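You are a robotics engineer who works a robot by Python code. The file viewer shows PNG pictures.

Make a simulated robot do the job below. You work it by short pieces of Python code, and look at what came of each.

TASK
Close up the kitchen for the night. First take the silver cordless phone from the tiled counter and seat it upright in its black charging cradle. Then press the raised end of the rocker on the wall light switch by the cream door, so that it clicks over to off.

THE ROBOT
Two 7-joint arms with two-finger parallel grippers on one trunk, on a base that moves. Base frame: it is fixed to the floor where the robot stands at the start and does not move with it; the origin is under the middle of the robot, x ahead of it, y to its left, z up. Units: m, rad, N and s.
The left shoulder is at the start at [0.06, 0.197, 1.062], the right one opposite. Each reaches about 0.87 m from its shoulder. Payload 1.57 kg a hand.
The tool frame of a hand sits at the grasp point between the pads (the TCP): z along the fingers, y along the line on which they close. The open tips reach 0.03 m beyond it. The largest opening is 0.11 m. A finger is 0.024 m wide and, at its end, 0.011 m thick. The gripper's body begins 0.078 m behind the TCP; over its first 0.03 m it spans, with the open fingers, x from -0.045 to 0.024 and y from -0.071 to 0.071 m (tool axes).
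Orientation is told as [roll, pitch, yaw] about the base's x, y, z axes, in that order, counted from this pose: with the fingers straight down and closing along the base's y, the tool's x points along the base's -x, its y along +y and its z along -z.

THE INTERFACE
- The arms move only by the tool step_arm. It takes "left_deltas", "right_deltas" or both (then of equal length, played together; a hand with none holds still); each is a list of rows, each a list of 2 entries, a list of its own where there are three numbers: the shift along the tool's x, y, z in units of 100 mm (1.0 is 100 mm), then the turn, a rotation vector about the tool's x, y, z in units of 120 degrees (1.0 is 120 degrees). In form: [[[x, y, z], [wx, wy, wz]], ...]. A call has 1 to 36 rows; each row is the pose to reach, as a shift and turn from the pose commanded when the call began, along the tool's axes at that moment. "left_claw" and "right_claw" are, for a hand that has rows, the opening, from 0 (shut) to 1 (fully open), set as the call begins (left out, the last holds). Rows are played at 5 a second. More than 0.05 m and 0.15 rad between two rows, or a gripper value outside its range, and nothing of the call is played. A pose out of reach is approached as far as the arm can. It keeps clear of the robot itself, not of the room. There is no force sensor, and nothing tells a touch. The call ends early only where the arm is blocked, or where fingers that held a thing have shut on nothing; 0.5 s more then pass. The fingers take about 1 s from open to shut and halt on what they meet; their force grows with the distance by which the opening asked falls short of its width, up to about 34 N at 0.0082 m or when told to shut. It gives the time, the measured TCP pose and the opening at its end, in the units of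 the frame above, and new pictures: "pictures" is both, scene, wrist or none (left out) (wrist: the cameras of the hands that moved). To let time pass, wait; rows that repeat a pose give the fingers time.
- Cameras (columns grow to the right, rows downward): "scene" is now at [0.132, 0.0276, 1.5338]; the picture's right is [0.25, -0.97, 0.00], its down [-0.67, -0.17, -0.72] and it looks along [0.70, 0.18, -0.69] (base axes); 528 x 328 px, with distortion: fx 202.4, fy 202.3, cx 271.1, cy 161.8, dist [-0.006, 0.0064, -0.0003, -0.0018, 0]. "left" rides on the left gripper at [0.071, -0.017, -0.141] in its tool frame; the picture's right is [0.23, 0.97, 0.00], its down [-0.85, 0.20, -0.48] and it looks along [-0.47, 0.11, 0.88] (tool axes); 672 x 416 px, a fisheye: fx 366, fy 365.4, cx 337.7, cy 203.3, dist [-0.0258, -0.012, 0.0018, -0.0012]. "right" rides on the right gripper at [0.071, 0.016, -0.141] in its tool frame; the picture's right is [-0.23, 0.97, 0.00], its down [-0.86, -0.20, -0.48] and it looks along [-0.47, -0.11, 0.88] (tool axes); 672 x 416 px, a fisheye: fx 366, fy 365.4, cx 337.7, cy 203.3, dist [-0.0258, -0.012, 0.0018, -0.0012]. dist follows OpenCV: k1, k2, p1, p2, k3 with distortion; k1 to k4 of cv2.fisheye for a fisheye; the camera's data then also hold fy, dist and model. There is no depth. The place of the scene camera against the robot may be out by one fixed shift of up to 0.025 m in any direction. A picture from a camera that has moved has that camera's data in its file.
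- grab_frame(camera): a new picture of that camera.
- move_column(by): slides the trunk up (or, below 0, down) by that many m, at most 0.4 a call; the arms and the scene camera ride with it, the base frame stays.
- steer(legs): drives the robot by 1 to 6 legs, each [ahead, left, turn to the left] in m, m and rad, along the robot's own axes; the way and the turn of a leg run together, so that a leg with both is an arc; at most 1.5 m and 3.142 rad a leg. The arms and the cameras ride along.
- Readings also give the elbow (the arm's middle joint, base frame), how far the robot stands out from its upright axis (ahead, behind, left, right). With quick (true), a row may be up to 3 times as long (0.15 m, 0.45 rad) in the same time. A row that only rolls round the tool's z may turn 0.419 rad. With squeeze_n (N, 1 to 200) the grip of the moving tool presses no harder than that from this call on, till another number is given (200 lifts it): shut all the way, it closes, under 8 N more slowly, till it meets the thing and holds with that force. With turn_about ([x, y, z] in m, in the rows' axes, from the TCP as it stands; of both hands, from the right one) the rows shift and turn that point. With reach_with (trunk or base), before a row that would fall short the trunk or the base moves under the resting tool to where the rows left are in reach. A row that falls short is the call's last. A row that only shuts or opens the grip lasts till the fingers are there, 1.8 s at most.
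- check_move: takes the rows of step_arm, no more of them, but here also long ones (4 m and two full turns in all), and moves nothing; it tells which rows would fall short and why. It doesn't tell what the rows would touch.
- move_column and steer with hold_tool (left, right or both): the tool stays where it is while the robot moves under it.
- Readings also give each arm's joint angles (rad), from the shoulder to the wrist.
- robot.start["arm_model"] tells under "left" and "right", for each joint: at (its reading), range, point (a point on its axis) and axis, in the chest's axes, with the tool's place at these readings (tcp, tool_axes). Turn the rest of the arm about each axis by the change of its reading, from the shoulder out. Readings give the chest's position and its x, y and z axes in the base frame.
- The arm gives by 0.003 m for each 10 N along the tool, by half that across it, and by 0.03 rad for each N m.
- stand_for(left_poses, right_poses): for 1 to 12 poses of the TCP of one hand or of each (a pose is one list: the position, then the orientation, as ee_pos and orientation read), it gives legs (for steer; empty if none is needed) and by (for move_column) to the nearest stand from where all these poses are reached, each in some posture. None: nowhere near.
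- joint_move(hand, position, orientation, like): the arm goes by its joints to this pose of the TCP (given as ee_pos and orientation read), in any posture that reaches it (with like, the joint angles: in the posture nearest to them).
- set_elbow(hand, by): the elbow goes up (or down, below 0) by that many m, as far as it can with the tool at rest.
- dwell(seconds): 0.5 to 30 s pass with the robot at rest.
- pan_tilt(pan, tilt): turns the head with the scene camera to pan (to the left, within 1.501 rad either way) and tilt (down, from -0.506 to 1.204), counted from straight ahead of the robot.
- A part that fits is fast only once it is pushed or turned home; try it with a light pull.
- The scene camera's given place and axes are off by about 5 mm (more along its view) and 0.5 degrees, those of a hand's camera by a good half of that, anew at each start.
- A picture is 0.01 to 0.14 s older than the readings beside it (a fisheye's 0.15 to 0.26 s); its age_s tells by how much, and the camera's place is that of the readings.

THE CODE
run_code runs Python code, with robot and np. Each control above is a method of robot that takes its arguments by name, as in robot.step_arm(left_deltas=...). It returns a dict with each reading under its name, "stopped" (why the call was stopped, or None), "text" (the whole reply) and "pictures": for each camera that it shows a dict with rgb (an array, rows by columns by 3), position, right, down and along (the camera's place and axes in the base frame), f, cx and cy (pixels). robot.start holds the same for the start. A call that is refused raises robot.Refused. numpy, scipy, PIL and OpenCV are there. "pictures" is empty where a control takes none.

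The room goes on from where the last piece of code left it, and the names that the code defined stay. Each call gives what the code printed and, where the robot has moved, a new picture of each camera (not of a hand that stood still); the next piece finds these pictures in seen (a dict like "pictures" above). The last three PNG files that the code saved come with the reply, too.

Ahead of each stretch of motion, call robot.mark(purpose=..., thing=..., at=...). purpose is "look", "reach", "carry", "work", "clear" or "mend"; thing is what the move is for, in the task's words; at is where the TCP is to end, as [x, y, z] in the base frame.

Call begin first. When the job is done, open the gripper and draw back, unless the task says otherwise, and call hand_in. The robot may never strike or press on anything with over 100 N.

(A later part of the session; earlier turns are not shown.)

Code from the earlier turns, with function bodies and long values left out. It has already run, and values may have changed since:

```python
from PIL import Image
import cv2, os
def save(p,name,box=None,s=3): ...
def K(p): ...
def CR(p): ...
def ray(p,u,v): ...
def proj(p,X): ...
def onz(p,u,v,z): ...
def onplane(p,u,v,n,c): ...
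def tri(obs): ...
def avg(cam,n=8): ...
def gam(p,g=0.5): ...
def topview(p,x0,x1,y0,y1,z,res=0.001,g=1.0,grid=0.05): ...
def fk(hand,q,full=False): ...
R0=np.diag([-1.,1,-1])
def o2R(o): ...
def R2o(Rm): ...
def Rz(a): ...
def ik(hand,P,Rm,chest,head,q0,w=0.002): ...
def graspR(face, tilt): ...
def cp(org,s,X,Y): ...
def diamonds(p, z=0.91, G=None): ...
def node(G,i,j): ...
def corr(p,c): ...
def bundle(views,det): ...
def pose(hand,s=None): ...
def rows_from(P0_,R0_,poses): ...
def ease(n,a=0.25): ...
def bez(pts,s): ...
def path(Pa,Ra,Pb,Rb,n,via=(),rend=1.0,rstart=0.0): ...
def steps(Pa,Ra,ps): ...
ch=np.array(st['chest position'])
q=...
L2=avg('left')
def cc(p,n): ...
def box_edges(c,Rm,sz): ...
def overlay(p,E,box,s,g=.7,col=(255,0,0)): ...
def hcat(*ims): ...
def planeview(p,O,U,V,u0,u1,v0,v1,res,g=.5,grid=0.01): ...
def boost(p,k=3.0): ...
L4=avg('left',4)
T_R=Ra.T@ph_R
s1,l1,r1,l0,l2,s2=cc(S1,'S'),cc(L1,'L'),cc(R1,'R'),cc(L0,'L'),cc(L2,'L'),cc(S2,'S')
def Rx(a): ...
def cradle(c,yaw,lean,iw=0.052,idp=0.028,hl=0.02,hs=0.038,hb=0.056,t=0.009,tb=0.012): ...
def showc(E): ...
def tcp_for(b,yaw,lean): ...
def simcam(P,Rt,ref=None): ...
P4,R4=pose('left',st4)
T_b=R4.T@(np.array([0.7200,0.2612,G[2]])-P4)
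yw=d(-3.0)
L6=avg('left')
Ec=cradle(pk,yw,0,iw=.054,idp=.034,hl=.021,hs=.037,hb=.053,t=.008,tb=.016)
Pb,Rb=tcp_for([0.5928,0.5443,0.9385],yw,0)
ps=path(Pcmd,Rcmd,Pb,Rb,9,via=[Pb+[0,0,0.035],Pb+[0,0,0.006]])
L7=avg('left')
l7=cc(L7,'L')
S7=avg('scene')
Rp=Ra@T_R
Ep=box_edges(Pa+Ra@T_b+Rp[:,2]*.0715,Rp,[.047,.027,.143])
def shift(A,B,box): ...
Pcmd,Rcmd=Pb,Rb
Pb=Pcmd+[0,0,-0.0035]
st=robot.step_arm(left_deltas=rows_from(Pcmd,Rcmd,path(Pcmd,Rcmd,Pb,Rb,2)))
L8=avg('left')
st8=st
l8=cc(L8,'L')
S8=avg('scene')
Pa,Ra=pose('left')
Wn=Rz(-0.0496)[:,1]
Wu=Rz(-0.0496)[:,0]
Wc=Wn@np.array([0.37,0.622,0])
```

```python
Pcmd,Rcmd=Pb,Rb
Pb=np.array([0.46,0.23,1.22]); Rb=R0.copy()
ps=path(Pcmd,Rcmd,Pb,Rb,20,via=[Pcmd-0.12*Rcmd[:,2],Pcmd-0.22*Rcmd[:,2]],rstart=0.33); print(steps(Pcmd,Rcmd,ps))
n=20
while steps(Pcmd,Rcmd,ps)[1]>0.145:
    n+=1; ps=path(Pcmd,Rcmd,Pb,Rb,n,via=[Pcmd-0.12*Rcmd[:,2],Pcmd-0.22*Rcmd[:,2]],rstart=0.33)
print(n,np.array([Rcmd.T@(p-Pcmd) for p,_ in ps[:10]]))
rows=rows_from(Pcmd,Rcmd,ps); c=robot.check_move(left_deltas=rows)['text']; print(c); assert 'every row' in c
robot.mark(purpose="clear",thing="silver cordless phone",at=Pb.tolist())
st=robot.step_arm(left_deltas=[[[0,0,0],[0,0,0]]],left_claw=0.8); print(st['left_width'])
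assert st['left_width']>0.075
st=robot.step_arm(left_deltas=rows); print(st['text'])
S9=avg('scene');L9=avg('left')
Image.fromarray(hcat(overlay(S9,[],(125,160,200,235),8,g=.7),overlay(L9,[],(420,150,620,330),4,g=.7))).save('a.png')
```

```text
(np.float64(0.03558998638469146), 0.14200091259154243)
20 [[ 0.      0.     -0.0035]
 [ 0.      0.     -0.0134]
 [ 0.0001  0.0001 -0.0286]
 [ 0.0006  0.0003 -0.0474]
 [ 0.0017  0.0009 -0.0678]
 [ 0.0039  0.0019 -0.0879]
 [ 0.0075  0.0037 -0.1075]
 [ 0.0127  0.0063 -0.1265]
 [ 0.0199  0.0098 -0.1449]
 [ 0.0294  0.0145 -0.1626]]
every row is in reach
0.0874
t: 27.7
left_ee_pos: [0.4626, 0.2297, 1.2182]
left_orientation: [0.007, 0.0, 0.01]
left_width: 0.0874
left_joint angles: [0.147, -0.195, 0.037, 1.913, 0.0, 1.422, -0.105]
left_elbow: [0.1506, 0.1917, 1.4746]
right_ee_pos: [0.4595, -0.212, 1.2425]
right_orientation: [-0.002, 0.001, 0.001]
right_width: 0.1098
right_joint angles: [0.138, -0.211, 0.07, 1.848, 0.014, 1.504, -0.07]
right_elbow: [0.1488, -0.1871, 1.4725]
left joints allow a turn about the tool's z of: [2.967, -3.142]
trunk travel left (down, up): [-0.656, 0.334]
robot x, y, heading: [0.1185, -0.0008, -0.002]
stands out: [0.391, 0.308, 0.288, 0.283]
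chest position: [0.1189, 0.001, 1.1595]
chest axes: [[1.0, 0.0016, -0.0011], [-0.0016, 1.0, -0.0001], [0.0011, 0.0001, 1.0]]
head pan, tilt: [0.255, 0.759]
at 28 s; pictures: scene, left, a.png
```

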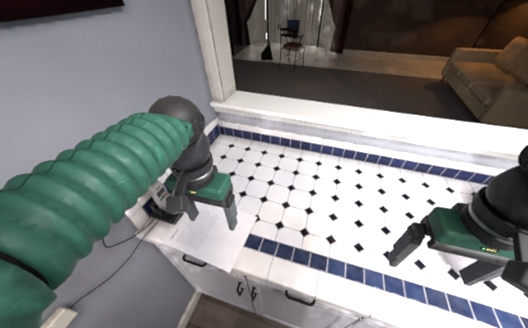

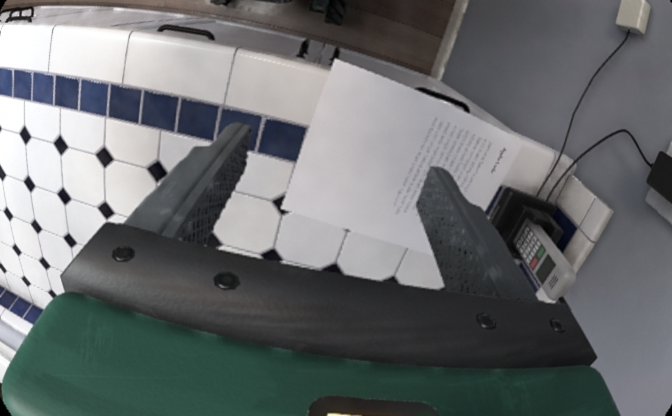

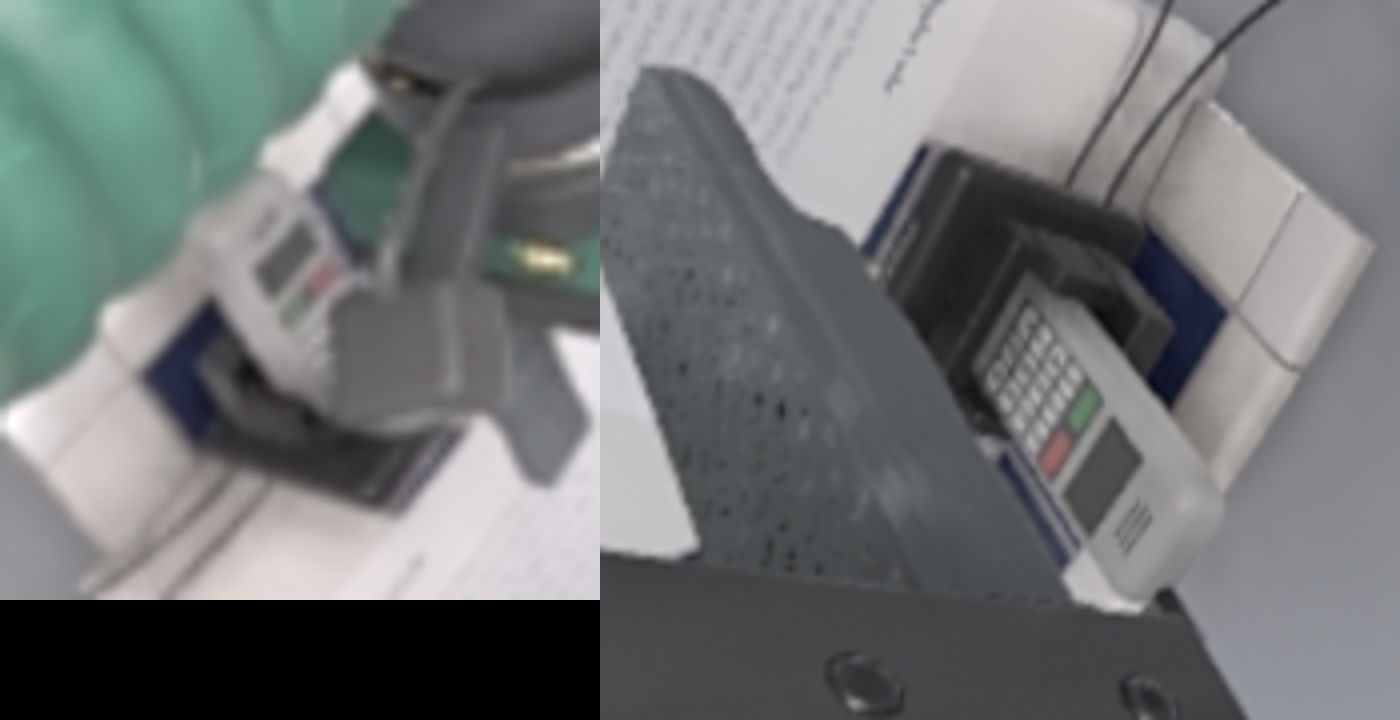

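```python
robot.mark(purpose="look",thing="wall light switch by the cream door",at=[0.33,0.23,1.22])
st=robot.steer(legs=[[-0.135,0,0]]); print(st['stopped'],st['robot x, y, heading'])
S10=avg('scene',4);L10=avg('left',4);R10=avg('right',4)
ims=[]
for p in(S10,L10,R10):
    u,v=proj(p,[0.6,0.53,0.98])[0].astype(int); print(u,v); ims.append(overlay(p,[],(u-55,v-55,u+55,v+55),4))
Image.fromarray(hcat(*ims)).save('a.png')
st=robot.pan_tilt(pan=-1.5,tilt=0.45)
S11=avg('scene'); save(gam(S11,.8),'b.png',s=3)
```

```text
None [-0.0203, -0.0023, 0.002]
187 175
478 315
709 186
at 32 s; pictures: scene, right, left, a.png, b.png
```

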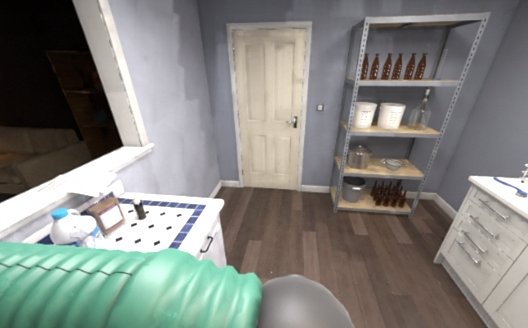

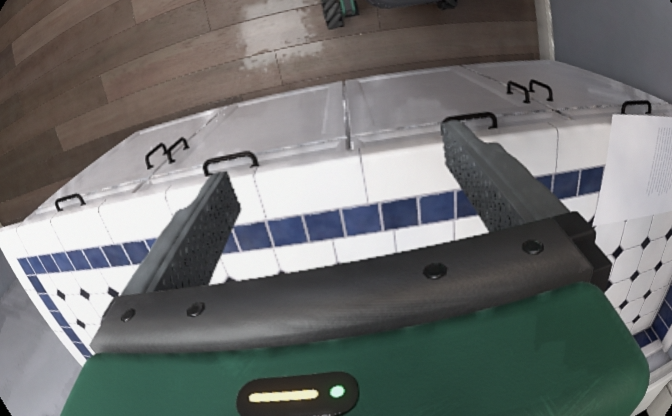

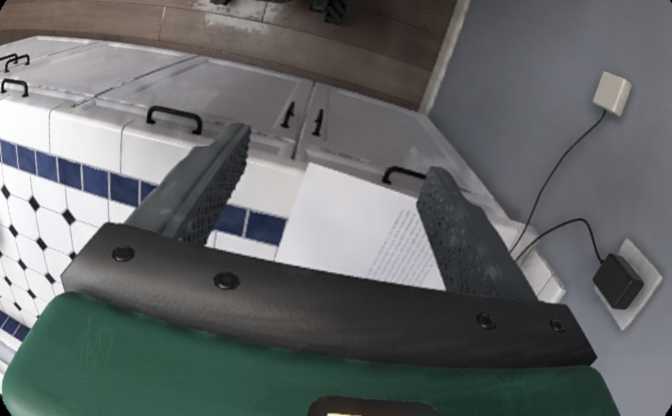

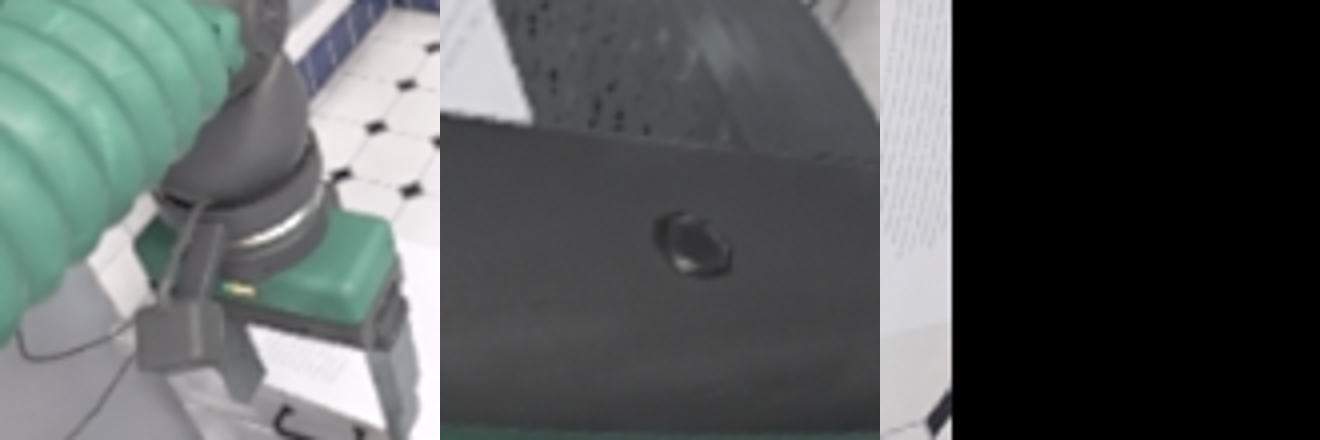

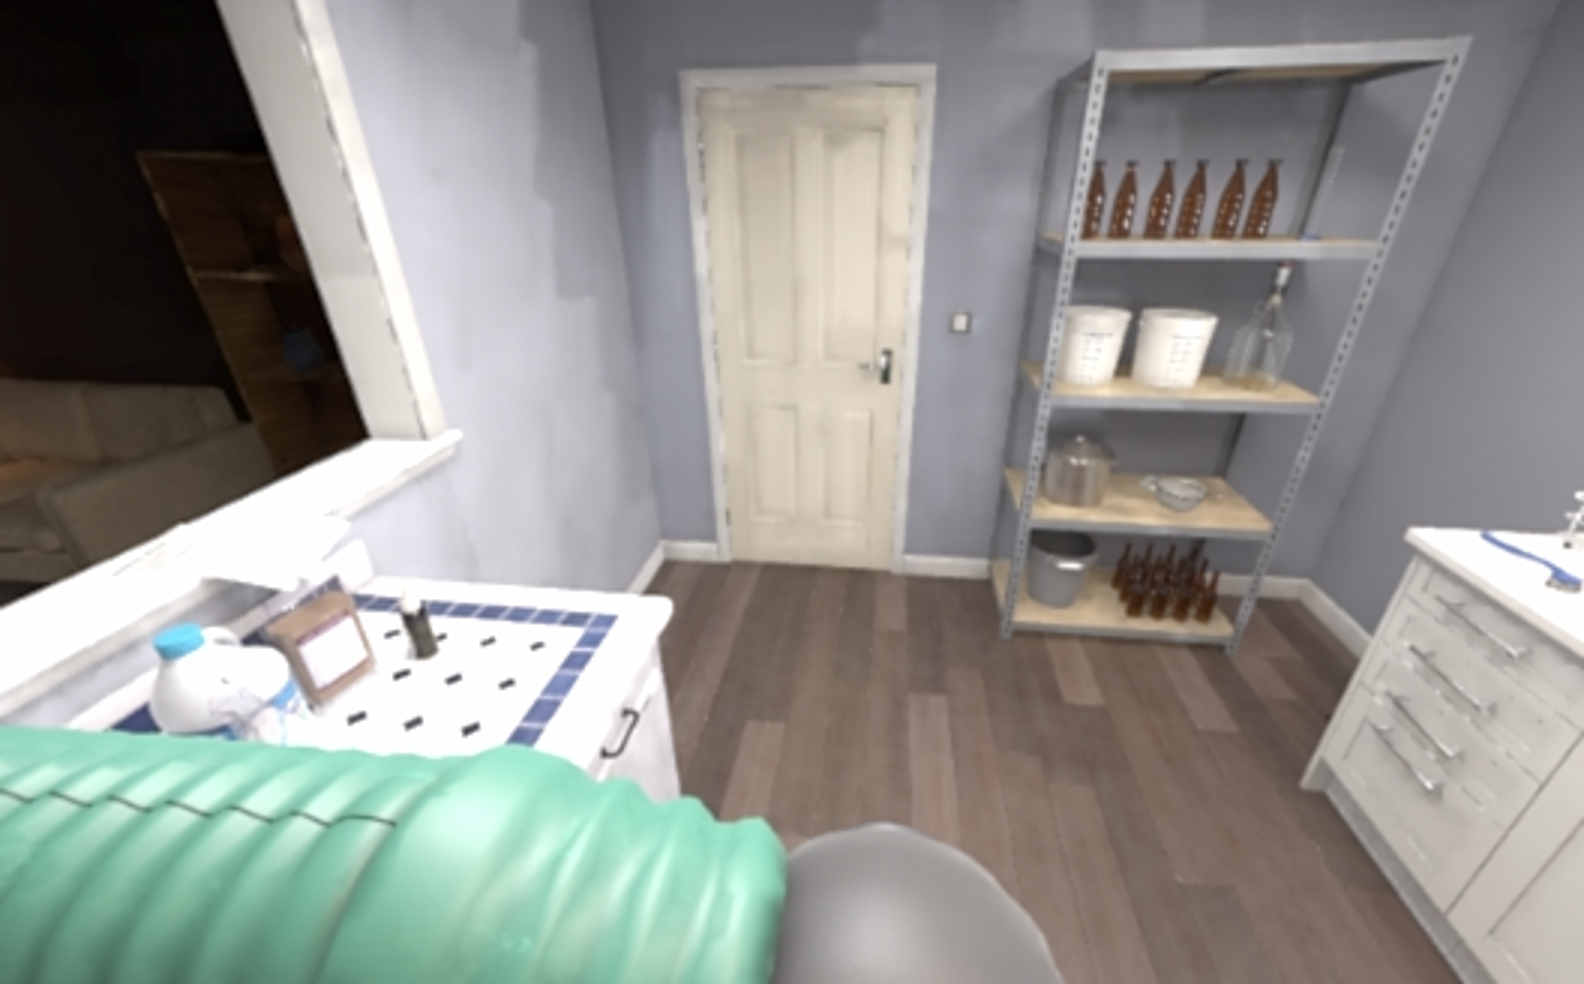

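```python
s11=cc(S11,'S'); f=lambda X,Y:cp((0,0),3,X,Y)
A=onz(s11,*f(665,560),0);B=onz(s11,*f(1305,600),0); print('wall',A,B,onz(s11,*f(905,575),0),onz(s11,*f(988,580),0))
print('shelf',onz(s11,*f(1005,637),0),onz(s11,*f(1232,652),0),'cab',onz(s11,*f(1305,790),0),'counter end',onz(s11,*f(670,600),.915))
wn=Wn; wc=wn@onz(s11,*f(945,577),0)-0.015
sw=onplane(s11,*f(961,322),wn,wc); print('switch',sw)
l9=cc(L9,'L')
P8,R8=pose('left',st8); Rp=R8@T_R
disp=[np.array(x) for x in([0.7395,0.2516,1.0101],[0.7067,0.244,1.0104],[0.7067,0.2444,1.0333],[0.7392,0.2525,1.0331])]
disp=[P8+R8@R4.T@(x-P4) for x in disp]
Ep=box_edges(P8+R8@T_b+Rp[:,2]*.0715,Rp,[.047,.027,.143])+[(disp[i],disp[(i+1)%4]) for i in range(4)]
Image.fromarray(hcat(overlay(cc(S9,'S'),Ep,(125,160,200,235),8,g=.7),overlay(l9,Ep,(480,180,590,310),7,g=.7))).save('a.png')
for h in(-0.2,-0.3,-0.4):
    Pa,Ra=pose('left'); b=np.array([*st['robot x, y, heading'][:2],0]); print(h,proj(simcam(b+Rz(h)@(Pa-b),Rz(h)@Ra),[0.622,0.504,0.94]))
save(S11,'b.png',box=(300,90,340,125),s=16)
```

```text
wall [ 0.9706 -2.6688  0.    ] [-2.0266 -2.5267  0.    ] [-0.2285 -2.6125  0.    ] [-0.6214 -2.5953  0.    ]
shelf [-0.6155 -2.1791  0.    ] [-1.5074 -2.1446  0.    ] cab [-1.3888 -1.509   0.    ] counter end [ 0.3945 -1.1196  0.915 ]
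switch [-0.3789 -2.6247  1.2011]
-0.2 [[540.7503 262.227 ]]
-0.3 [[578.4466 234.8863]]
-0.4 [[611.7233 204.5096]]
at 32 s; pictures: a.png, b.png
```

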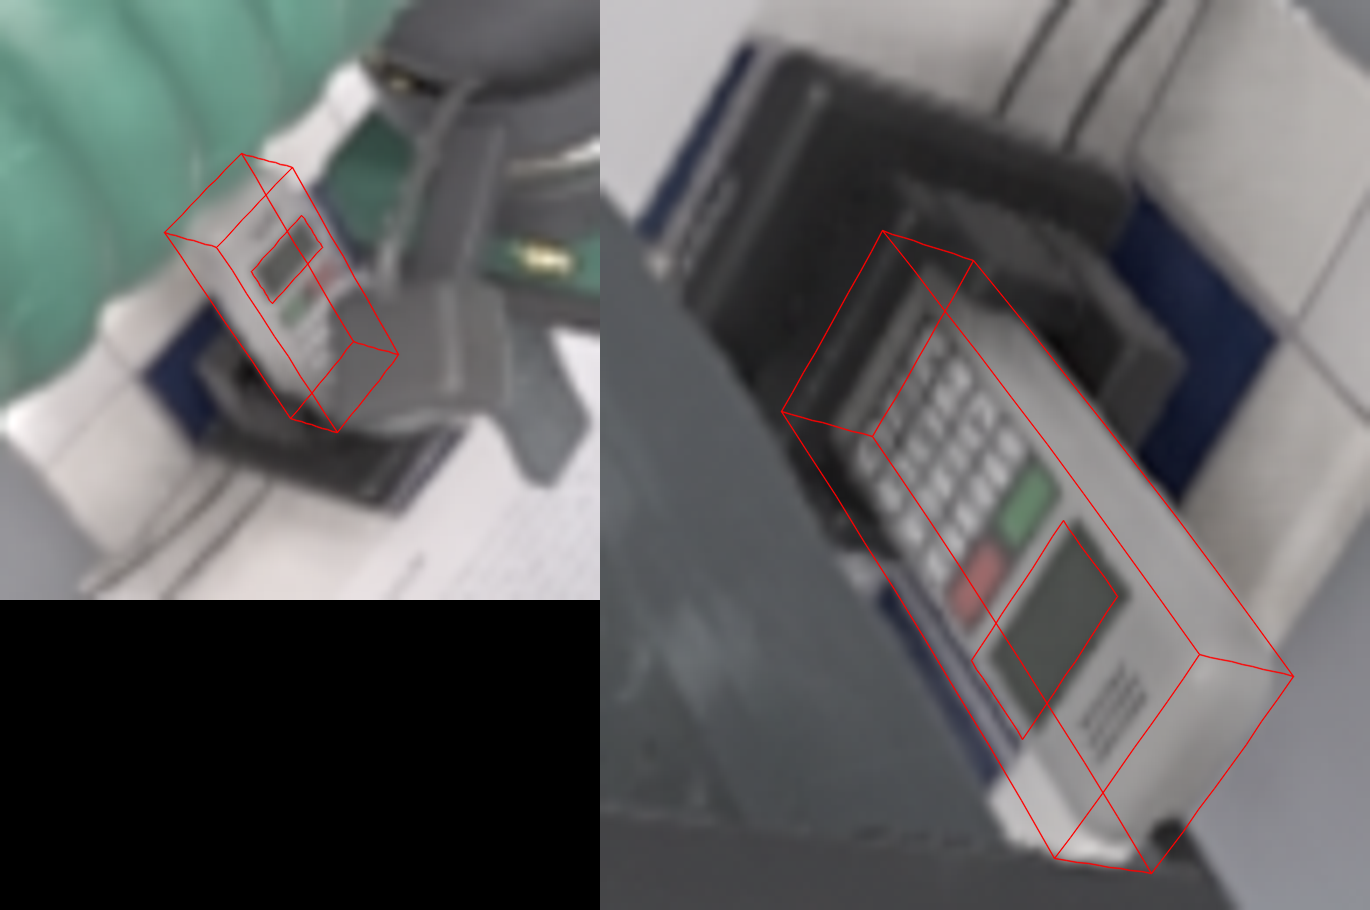

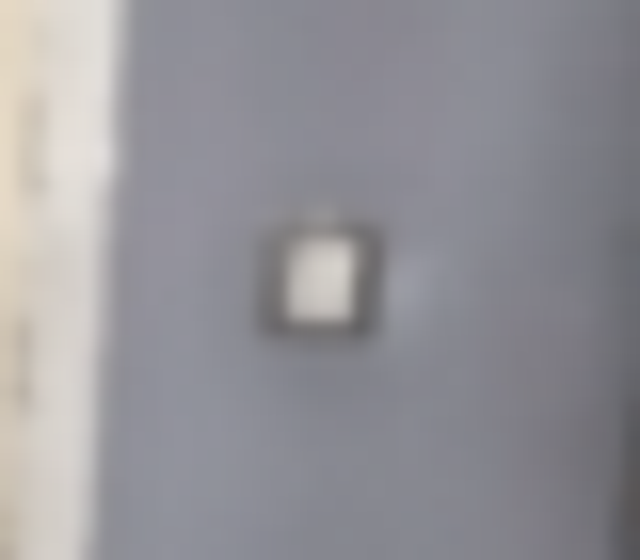

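```python
robot.mark(purpose="reach",thing="wall light switch",at=[-0.377,-2.58,1.20])
st=robot.steer(legs=[[0,0,-0.42]]); print(st['stopped'],st['robot x, y, heading'])
L11=avg('left',4); save(gam(L11,.8),'a.png',box=(560,140,672,290),s=6)
```

```text
None [-0.0234, -0.0002, -0.416]
at 33 s; pictures: scene, right, left, a.png
```

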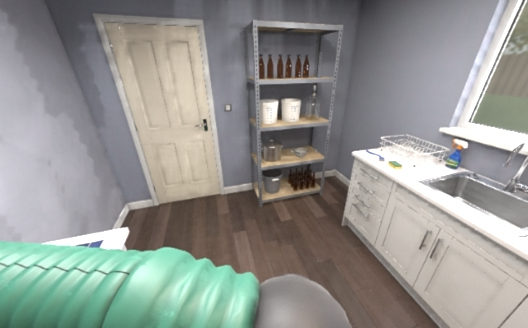

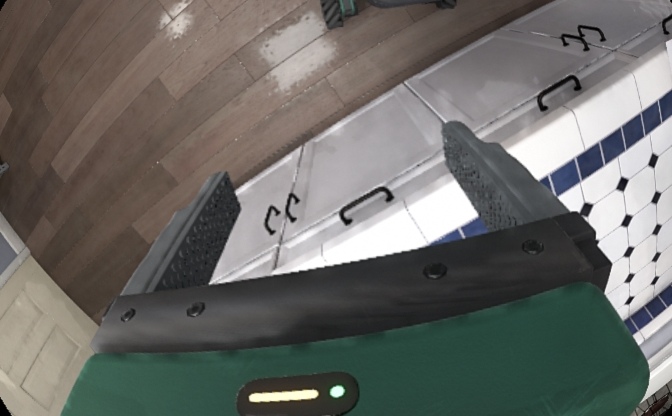

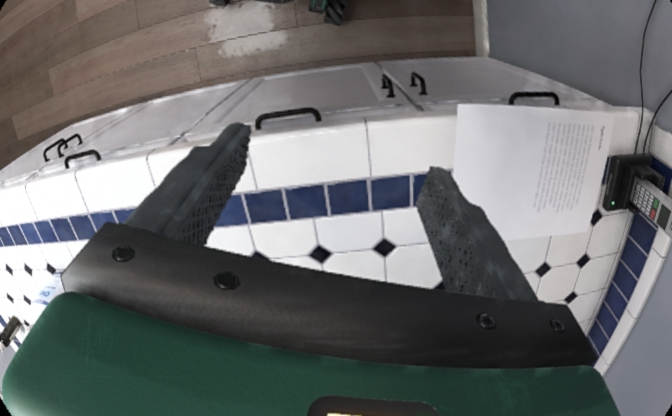

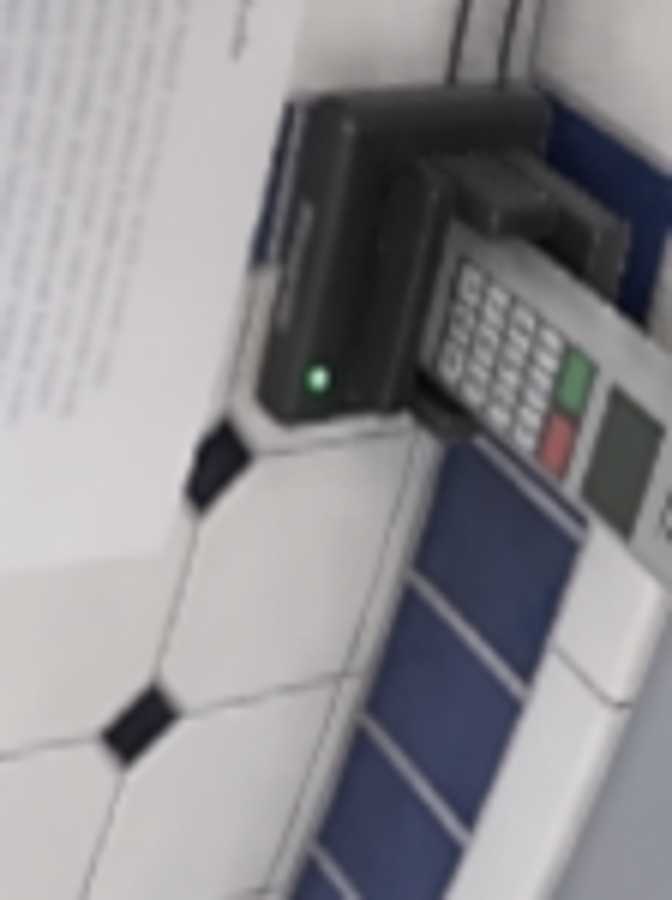

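```python
x,y,h=st['robot x, y, heading']; tgt=np.array([-0.143,-1.916]); hd=np.arctan2(tgt[1]-y,tgt[0]-x)
st=robot.steer(legs=[[0,0,float(hd-h)]]); print(st['stopped'],st['robot x, y, heading'])
st=robot.pan_tilt(pan=-0.15,tilt=0.55)
S12=avg('scene',4); save(S12,'a.png',s=2)
```

```text
None [-0.0142, -0.0014, -1.641]
at 38 s; pictures: scene, right, left, a.png
```

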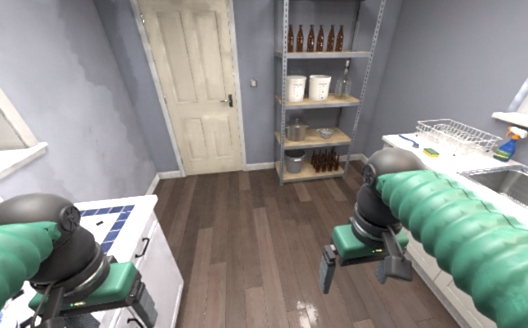

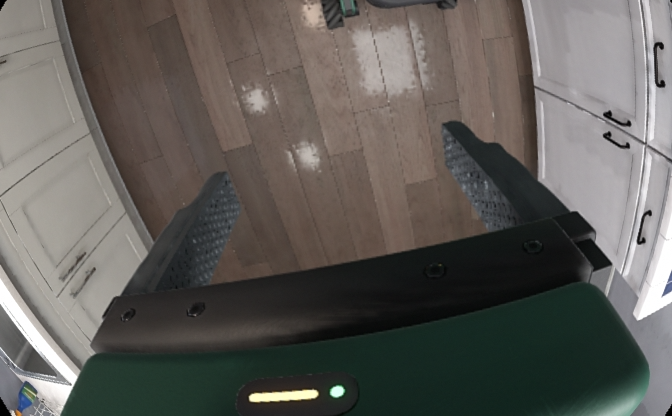

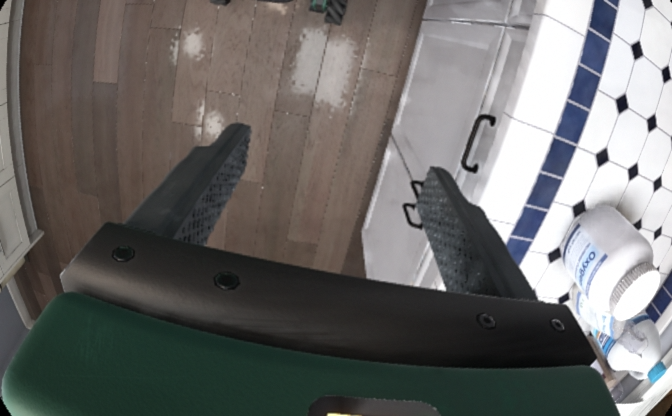

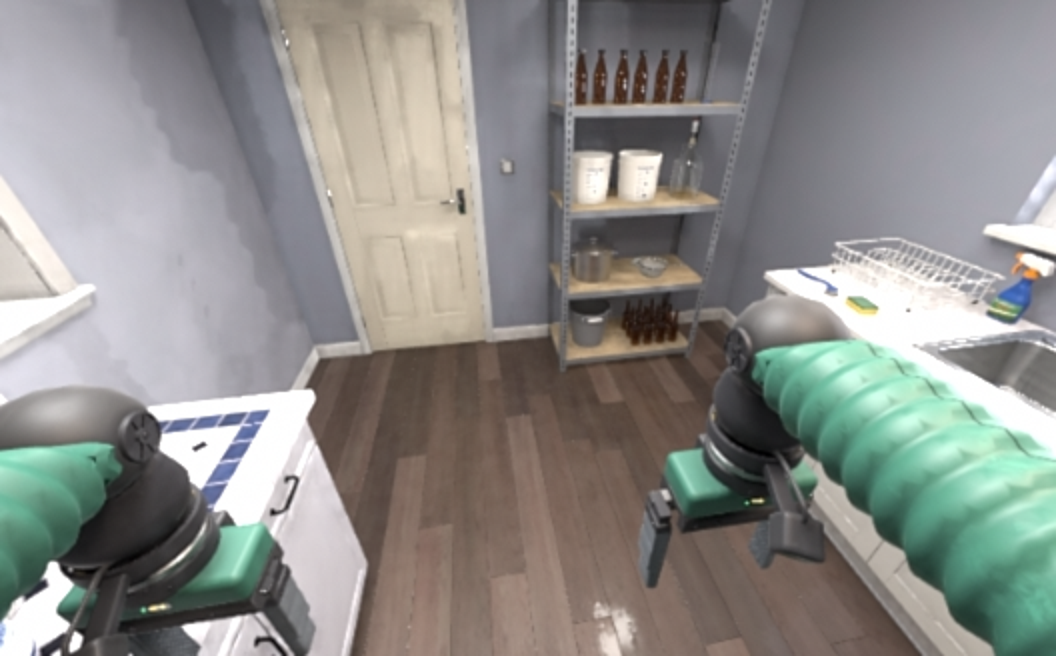

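```python
st=robot.steer(legs=[[1.5,0,0.01]]); print(st['stopped'],st['robot x, y, heading'])
S13=avg('scene'); s13=cc(S13,'S'); u,v=proj(s13,sw)[0]; print(u,v)
b13=(int(u)-25,int(v)-25,int(u)+25,int(v)+25); print(b13)
save(S13,'a.png',s=3); save(S13,'b.png',box=b13,s=14)
```

```text
None [-0.1096, -1.5156, -1.62]
280.0811030389822 136.13840362336214
(255, 111, 305, 161)
at 46 s; pictures: scene, right, left, a.png, b.png
```

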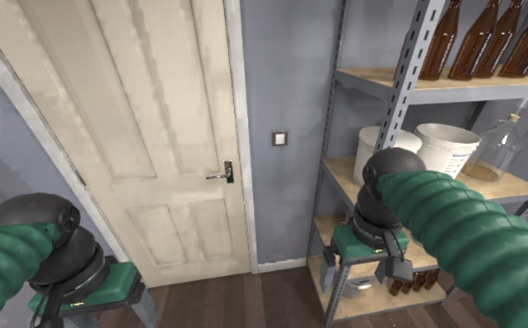

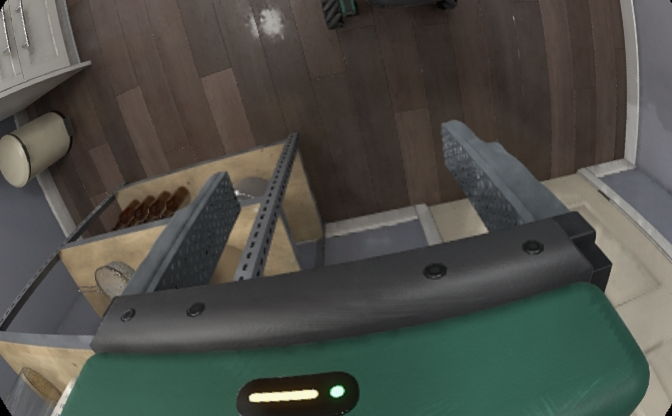

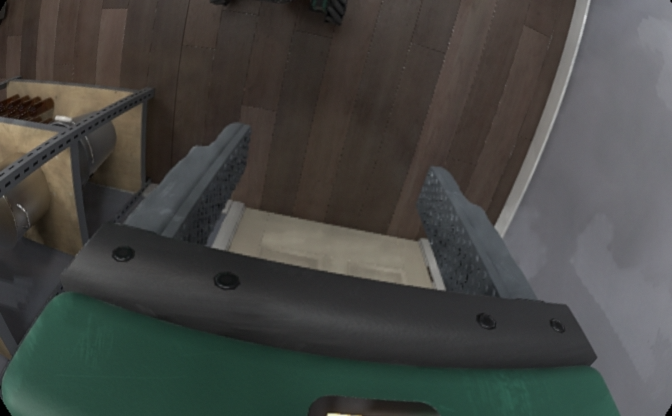

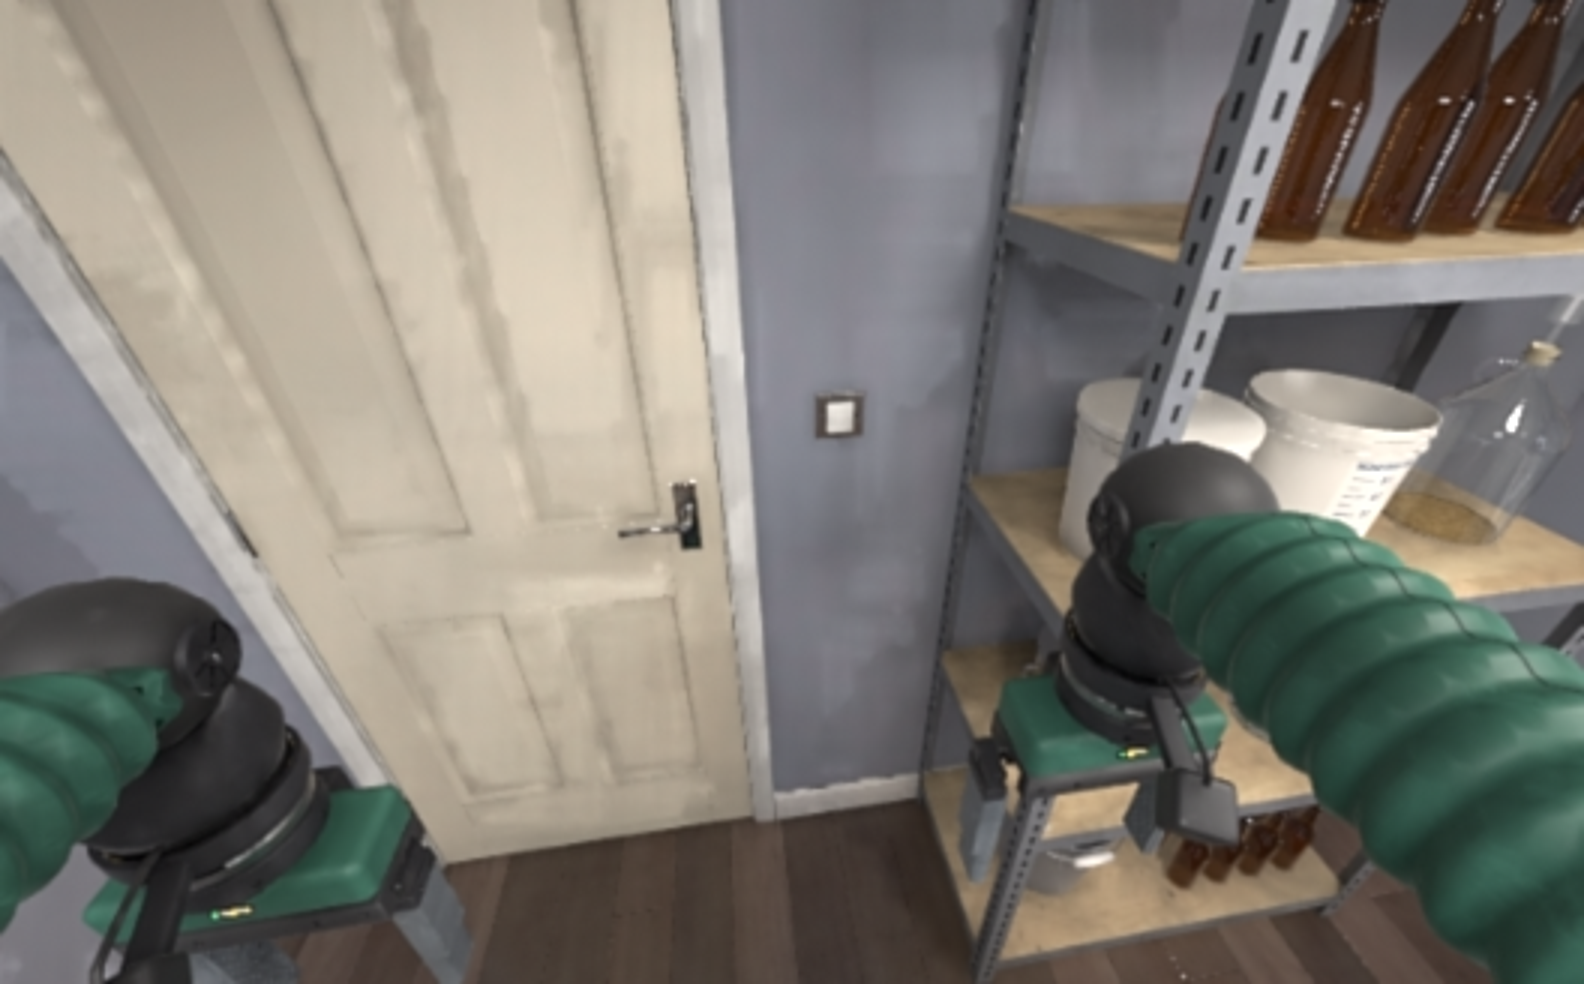

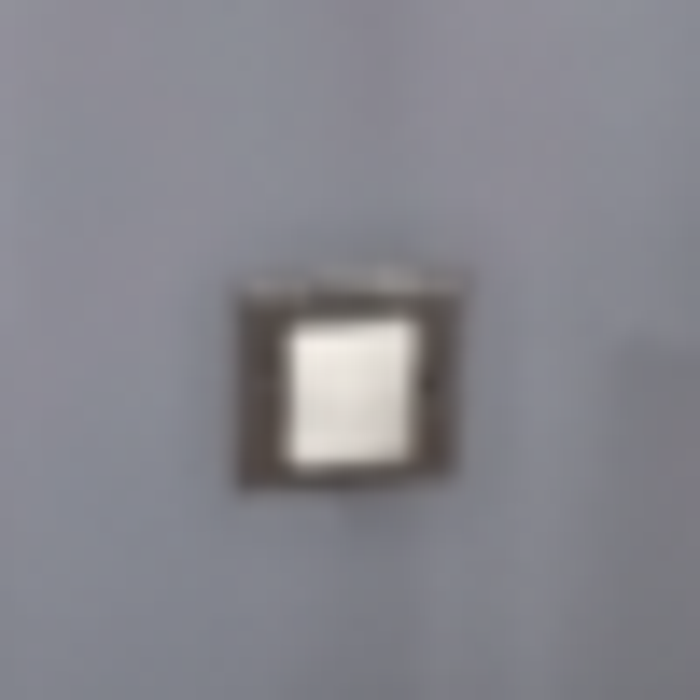

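```python
R13=avg('right',4); r13=cc(R13,'R'); s12=cc(S12,'S')
print('base of wall',onz(s13,*f(780,818),0),onz(s13,*f(915,797),0),onz(r13,328,224,0),onz(r13,412,207,0))
print('shelf post',onz(r13,298,134,0))
uv13=cp(b13[:2],14,350,393)
print(tri([(s13,*uv13),(s11,*f(961,322)),(s12,*cp((0,0),2,507,166))]))
wc=wn@onz(r13,370,215,0)-0.005; sw=onplane(s13,*uv13,wn,wc); print(sw)
x,y,h=st['robot x, y, heading']; print(Rz(-h)@(sw-[x,y,0]))
print(st['text'])
```

```text
base of wall [-0.2259 -2.6152  0.    ] [-0.6089 -2.5951  0.    ] [-0.6038 -2.5894  0.    ] [-0.2244 -2.6097  0.    ]
shelf post [-0.5962 -2.1557  0.    ]
(array([-0.3689, -2.5819,  1.209 ]), array([0.004 , 0.003 , 0.0015]))
[-0.3706 -2.6037  1.1974]
[ 1.0997 -0.2071  1.1974]
t: 45.9
left_ee_pos: [0.0989, -1.8734, 1.2178]
left_orientation: [0.007, 0.001, -1.615]
left_width: 0.0874
left_joint angles: [0.148, -0.197, 0.035, 1.916, 0.0, 1.421, -0.106]
left_elbow: [0.0788, -1.5625, 1.4715]
right_ee_pos: [-0.3417, -1.8472, 1.2432]
right_orientation: [-0.002, 0.001, -1.623]
right_width: 0.1098
right_joint angles: [0.138, -0.213, 0.07, 1.848, 0.014, 1.504, -0.07]
right_elbow: [-0.3022, -1.5363, 1.4761]
trunk travel left (down, up): [-0.656, 0.334]
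robot x, y, heading: [-0.1096, -1.5156, -1.62]
stands out: [0.39, 0.305, 0.29, 0.288]
chest position: [-0.1098, -1.5173, 1.1594]
chest axes: [[-0.0529, -0.9986, -0.0005], [0.9986, -0.0529, 0.0], [0.0, -0.0005, 1.0]]
head pan, tilt: [-0.152, 0.55]
at 46 s; pictures: none, as the robot has not moved
```

```python
st=robot.steer(legs=[[0.39,0,0]]); print(st['text'])
S14=avg('scene'); s14=cc(S14,'S'); u,v=proj(s14,sw)[0]; print(u,v)
b14=(int(u)-25,int(v)-25,int(u)+25,int(v)+25); print(b14)
save(S14,'b.png',box=b14,s=16)
```

```text
t: 49.0
left_ee_pos: [0.0814, -2.2614, 1.2176]
left_orientation: [0.007, 0.001, -1.613]
left_width: 0.0874
left_joint angles: [0.148, -0.195, 0.035, 1.915, 0.0, 1.421, -0.106]
left_elbow: [0.0581, -1.9509, 1.4725]
right_ee_pos: [-0.3582, -2.2369, 1.2418]
right_orientation: [-0.001, 0.002, -1.621]
right_width: 0.1098
right_joint angles: [0.138, -0.211, 0.07, 1.848, 0.014, 1.504, -0.07]
right_elbow: [-0.3221, -1.9298, 1.4721]
trunk travel left (down, up): [-0.656, 0.334]
robot x, y, heading: [-0.1322, -1.906, -1.623]
stands out: [0.39, 0.305, 0.289, 0.289]
chest position: [-0.1312, -1.9065, 1.1598]
chest axes: [[-0.0481, -0.9988, -0.0005], [0.9988, -0.0481, 0.0], [0.0, -0.0005, 1.0]]
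head pan, tilt: [-0.152, 0.55]
300.99677484466616 184.0295856269289
(275, 159, 325, 209)
at 49 s; pictures: scene, right, left, b.png
```

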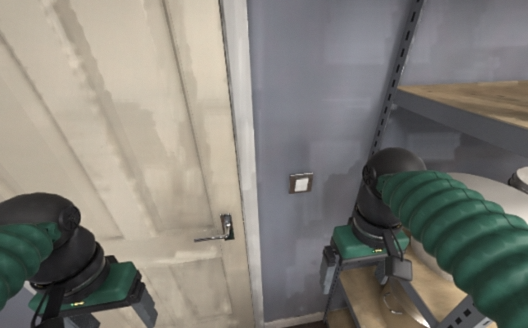

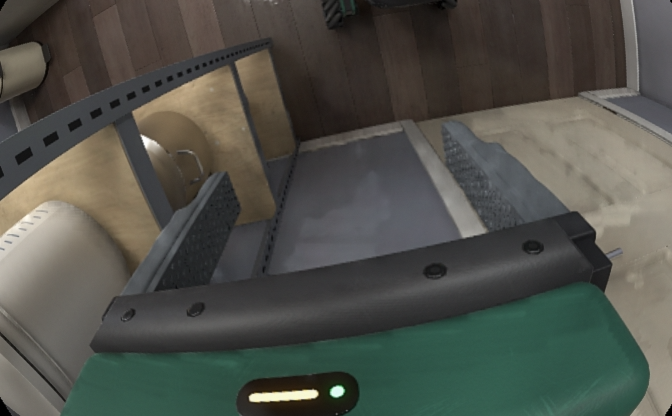

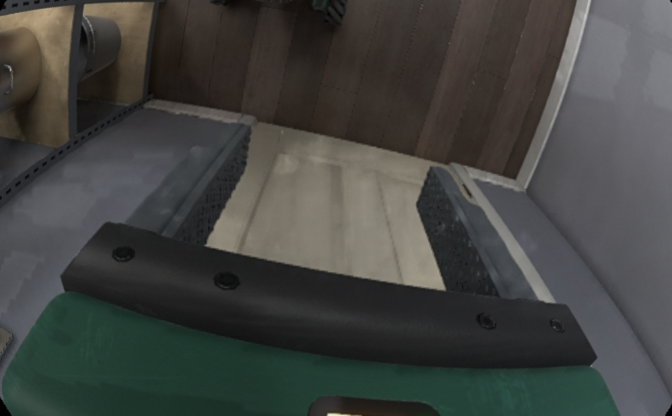

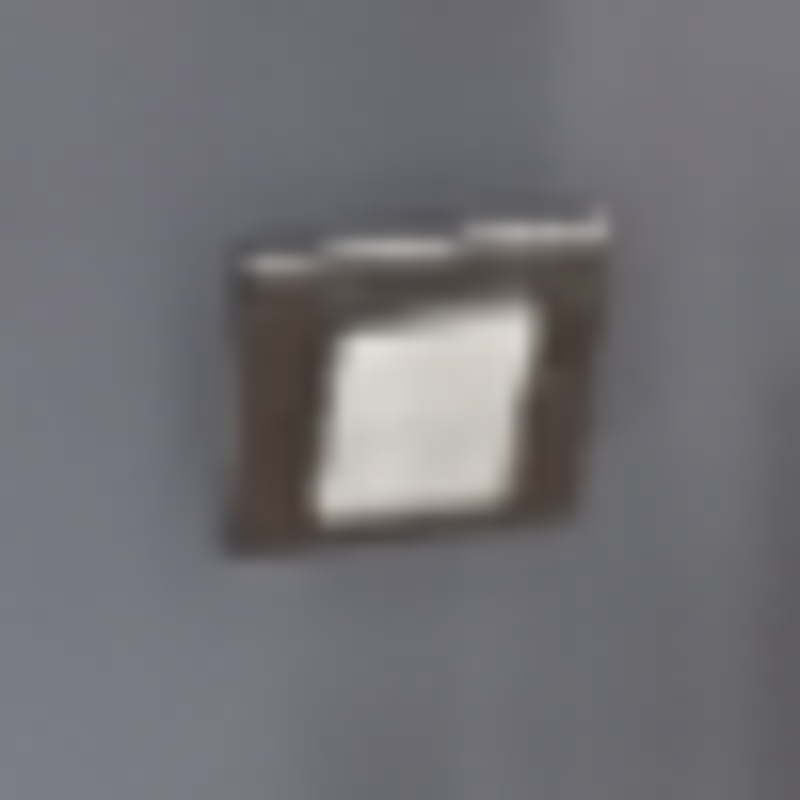

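```python
uv14=cp(b14[:2],16,425,415); X,e=tri([(s13,*uv13),(s14,*uv14),(s12,*cp((0,0),2,507,166))]); print(X,e)
sw=X
zt=-Wn; xt=np.array([0,0,-1.]); Rs=np.c_[xt,np.cross(zt,xt),zt]
Pa,Ra=pose('right'); Pb=sw+0.13*Wn+[0,0,0.012]; Rb=Rs
ps=path(Pa,Ra,Pb,Rb,15,via=[(Pa+Pb)/2+[0,0,-0.03]]); print(steps(Pa,Ra,ps))
rows=rows_from(Pa,Ra,ps); c=robot.check_move(right_deltas=rows_from(Pa,Ra,ps+path(Pb,Rb,Pb-0.12*Wn,Rb,4)))['text']; print(c); assert 'every row' in c
ch=np.array(st['chest position']); q=np.array(st['right_joint angles'])
for P,Rm in ps:
    q,e=ik('right',P,Rm,ch,-1.62,q)
print(q,e,fk('right',q,True)[2][3:6])
robot.mark(purpose="reach",thing="wall light switch",at=(sw+0.04*Wn).tolist())
st=robot.step_arm(right_deltas=rows,right_claw=0); print(st['text'])
R15=avg('right');S15=avg('scene');st15=st; r15=cc(R15,'R'); u,v=proj(r15,sw)[0]; print(u,v)
save(R15,'a.png',box=(250,10,430,190),s=6)
```

```text
[-0.3677 -2.5895  1.2066] [0.0024 0.0023 0.0038]
(np.float64(0.018647108604194194), 0.12813393456696084)
right hand would fall short: row 5, 6, 7, 8, 9, 10, 11, 12, 13, 14, 15, 16 (row 5: joint 2 at its end (1 is at the shoulder); short by 0.017 m and 0.14 rad; another posture of the arm reaches the last pose; with reach_with the robot looks for a place from which the rows are in reach)
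Traceback (most recent call last):
  File "code30", line 7, in <module>
    rows=rows_from(Pa,Ra,ps); c=robot.check_move(right_deltas=rows_from(Pa,Ra,ps+path(Pb,Rb,Pb-0.12*Wn,Rb,4)))['text']; print(c); assert 'every row' in c
                                                                                                                                         ^^^^^^^^^^^^^^^^
AssertionError
at 49 s; pictures: scene
```

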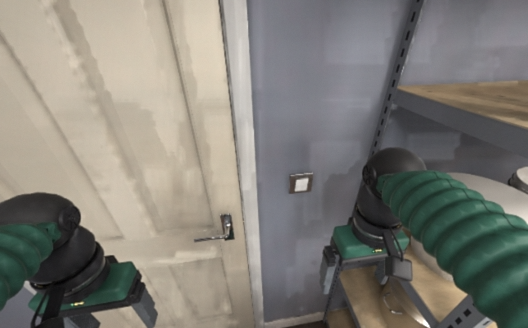

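```python
def wpath(Pa,Ra,Pb,Rb,n,bulge):
    wa,wb=Pa-0.243*Ra[:,2],Pb-0.243*Rb[:,2]
    return [(w+0.243*Rm[:,2],Rm) for w,Rm in path(wa,Ra,wb,Rb,n,via=[(wa+wb)/2+bulge])]
Pb=sw+0.12*Wn+[0,0,0.012]
ps=wpath(Pa,Ra,Pb,Rb,15,-0.02*Wn); print(steps(Pa,Ra,ps))
q=np.array(st['right_joint angles']); ch=np.array(st['chest position'])
for P,Rm in ps:
    q,e=ik('right',P,Rm,ch,-1.62,q); print(q.round(2),round(e,4),round((P+0.03*Rm[:,2]-sw)@Wn,3),P[2].round(3))
c=robot.check_move(right_deltas=rows_from(Pa,Ra,ps+path(Pb,Rb,Pb-0.11*Wn,Rb,4)))['text']; print(c)
```

```text
(np.float64(0.033503428469918044), 0.12813393456696084)
[ 0.13 -0.2   0.08  1.86  0.01  1.46 -0.06] 0.0 0.345 1.237
[ 0.13 -0.2   0.08  1.9   0.02  1.34 -0.06] 0.0 0.323 1.226
[ 0.13 -0.19  0.08  1.95  0.03  1.17 -0.06] 0.0 0.292 1.211
[ 0.13 -0.18  0.08  2.01  0.03  0.97 -0.06] 0.0 0.258 1.198
[ 0.13 -0.16  0.08  2.07  0.04  0.78 -0.06] 0.0 0.225 1.189
[ 0.12 -0.14  0.08  2.12  0.06  0.57 -0.07] 0.0 0.194 1.183
[ 0.11 -0.12  0.08  2.17  0.08  0.37 -0.09] 0.0 0.167 1.18
[ 0.08 -0.1   0.05  2.22  0.14  0.17 -0.15] 0.0 0.143 1.18
[-0.22 -0.07 -0.24  2.27 -0.03 -0.04  0.01] 0.0002 0.123 1.183
[-0.23 -0.03 -0.24  2.31 -0.05 -0.25  0.03] 0.0 0.107 1.188
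[-0.22  0.01 -0.24  2.35 -0.05 -0.46  0.04] 0.0 0.096 1.195
[-0.22  0.06 -0.25  2.39 -0.04 -0.66  0.04] 0.0 0.09 1.203
[-0.22  0.1  -0.24  2.42 -0.03 -0.85  0.04] 0.0 0.088 1.211
[-0.22  0.14 -0.24  2.44 -0.03 -0.97  0.05] 0.0 0.089 1.217
[-0.22  0.15 -0.24  2.44 -0.03 -1.02  0.05] 0.0 0.09 1.219
every row is in reach
at 49 s; pictures: scene
```

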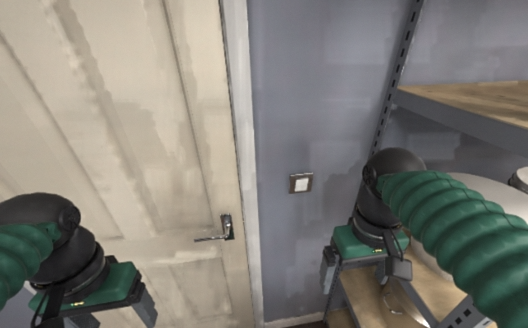

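```python
robot.mark(purpose="reach",thing="wall light switch",at=(sw+0.04*Wn).tolist())
st=robot.step_arm(right_deltas=rows_from(Pa,Ra,ps),right_claw=0); print(Pb,st['text'])
R15=avg('right');S15=avg('scene');st15=st; r15=cc(R15,'R'); u,v=proj(r15,sw)[0]; print(u,v)
save(R15,'a.png',box=(230,10,410,190),s=6)
```

```text
[-0.3618 -2.4697  1.2186] t: 52.6
left_ee_pos: [0.0816, -2.2618, 1.2175]
left_orientation: [0.007, 0.001, -1.613]
left_width: 0.0874
left_joint angles: [0.148, -0.197, 0.035, 1.916, 0.0, 1.421, -0.106]
left_elbow: [0.0608, -1.9466, 1.4722]
right_ee_pos: [-0.3614, -2.4707, 1.2195]
right_orientation: [0.853, -1.569, -2.467]
right_width: 0.0001
right_joint angles: [-0.764, 0.188, -0.834, 2.452, -0.073, -1.018, 0.18]
right_elbow: [-0.299, -2.0353, 1.461]
right joints allow a turn about the tool's z of: [2.967, -0.873]
trunk travel left (down, up): [-0.656, 0.334]
robot x, y, heading: [-0.1322, -1.906, -1.623]
stands out: [0.604, 0.305, 0.289, 0.292]
chest position: [-0.1295, -1.9068, 1.1597]
chest axes: [[-0.0481, -0.9988, -0.0013], [0.9988, -0.0481, -0.0002], [0.0001, -0.0014, 1.0]]
head pan, tilt: [-0.152, 0.55]
333.1947907225664 102.65172367832045
at 53 s; pictures: scene, right, a.png
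```

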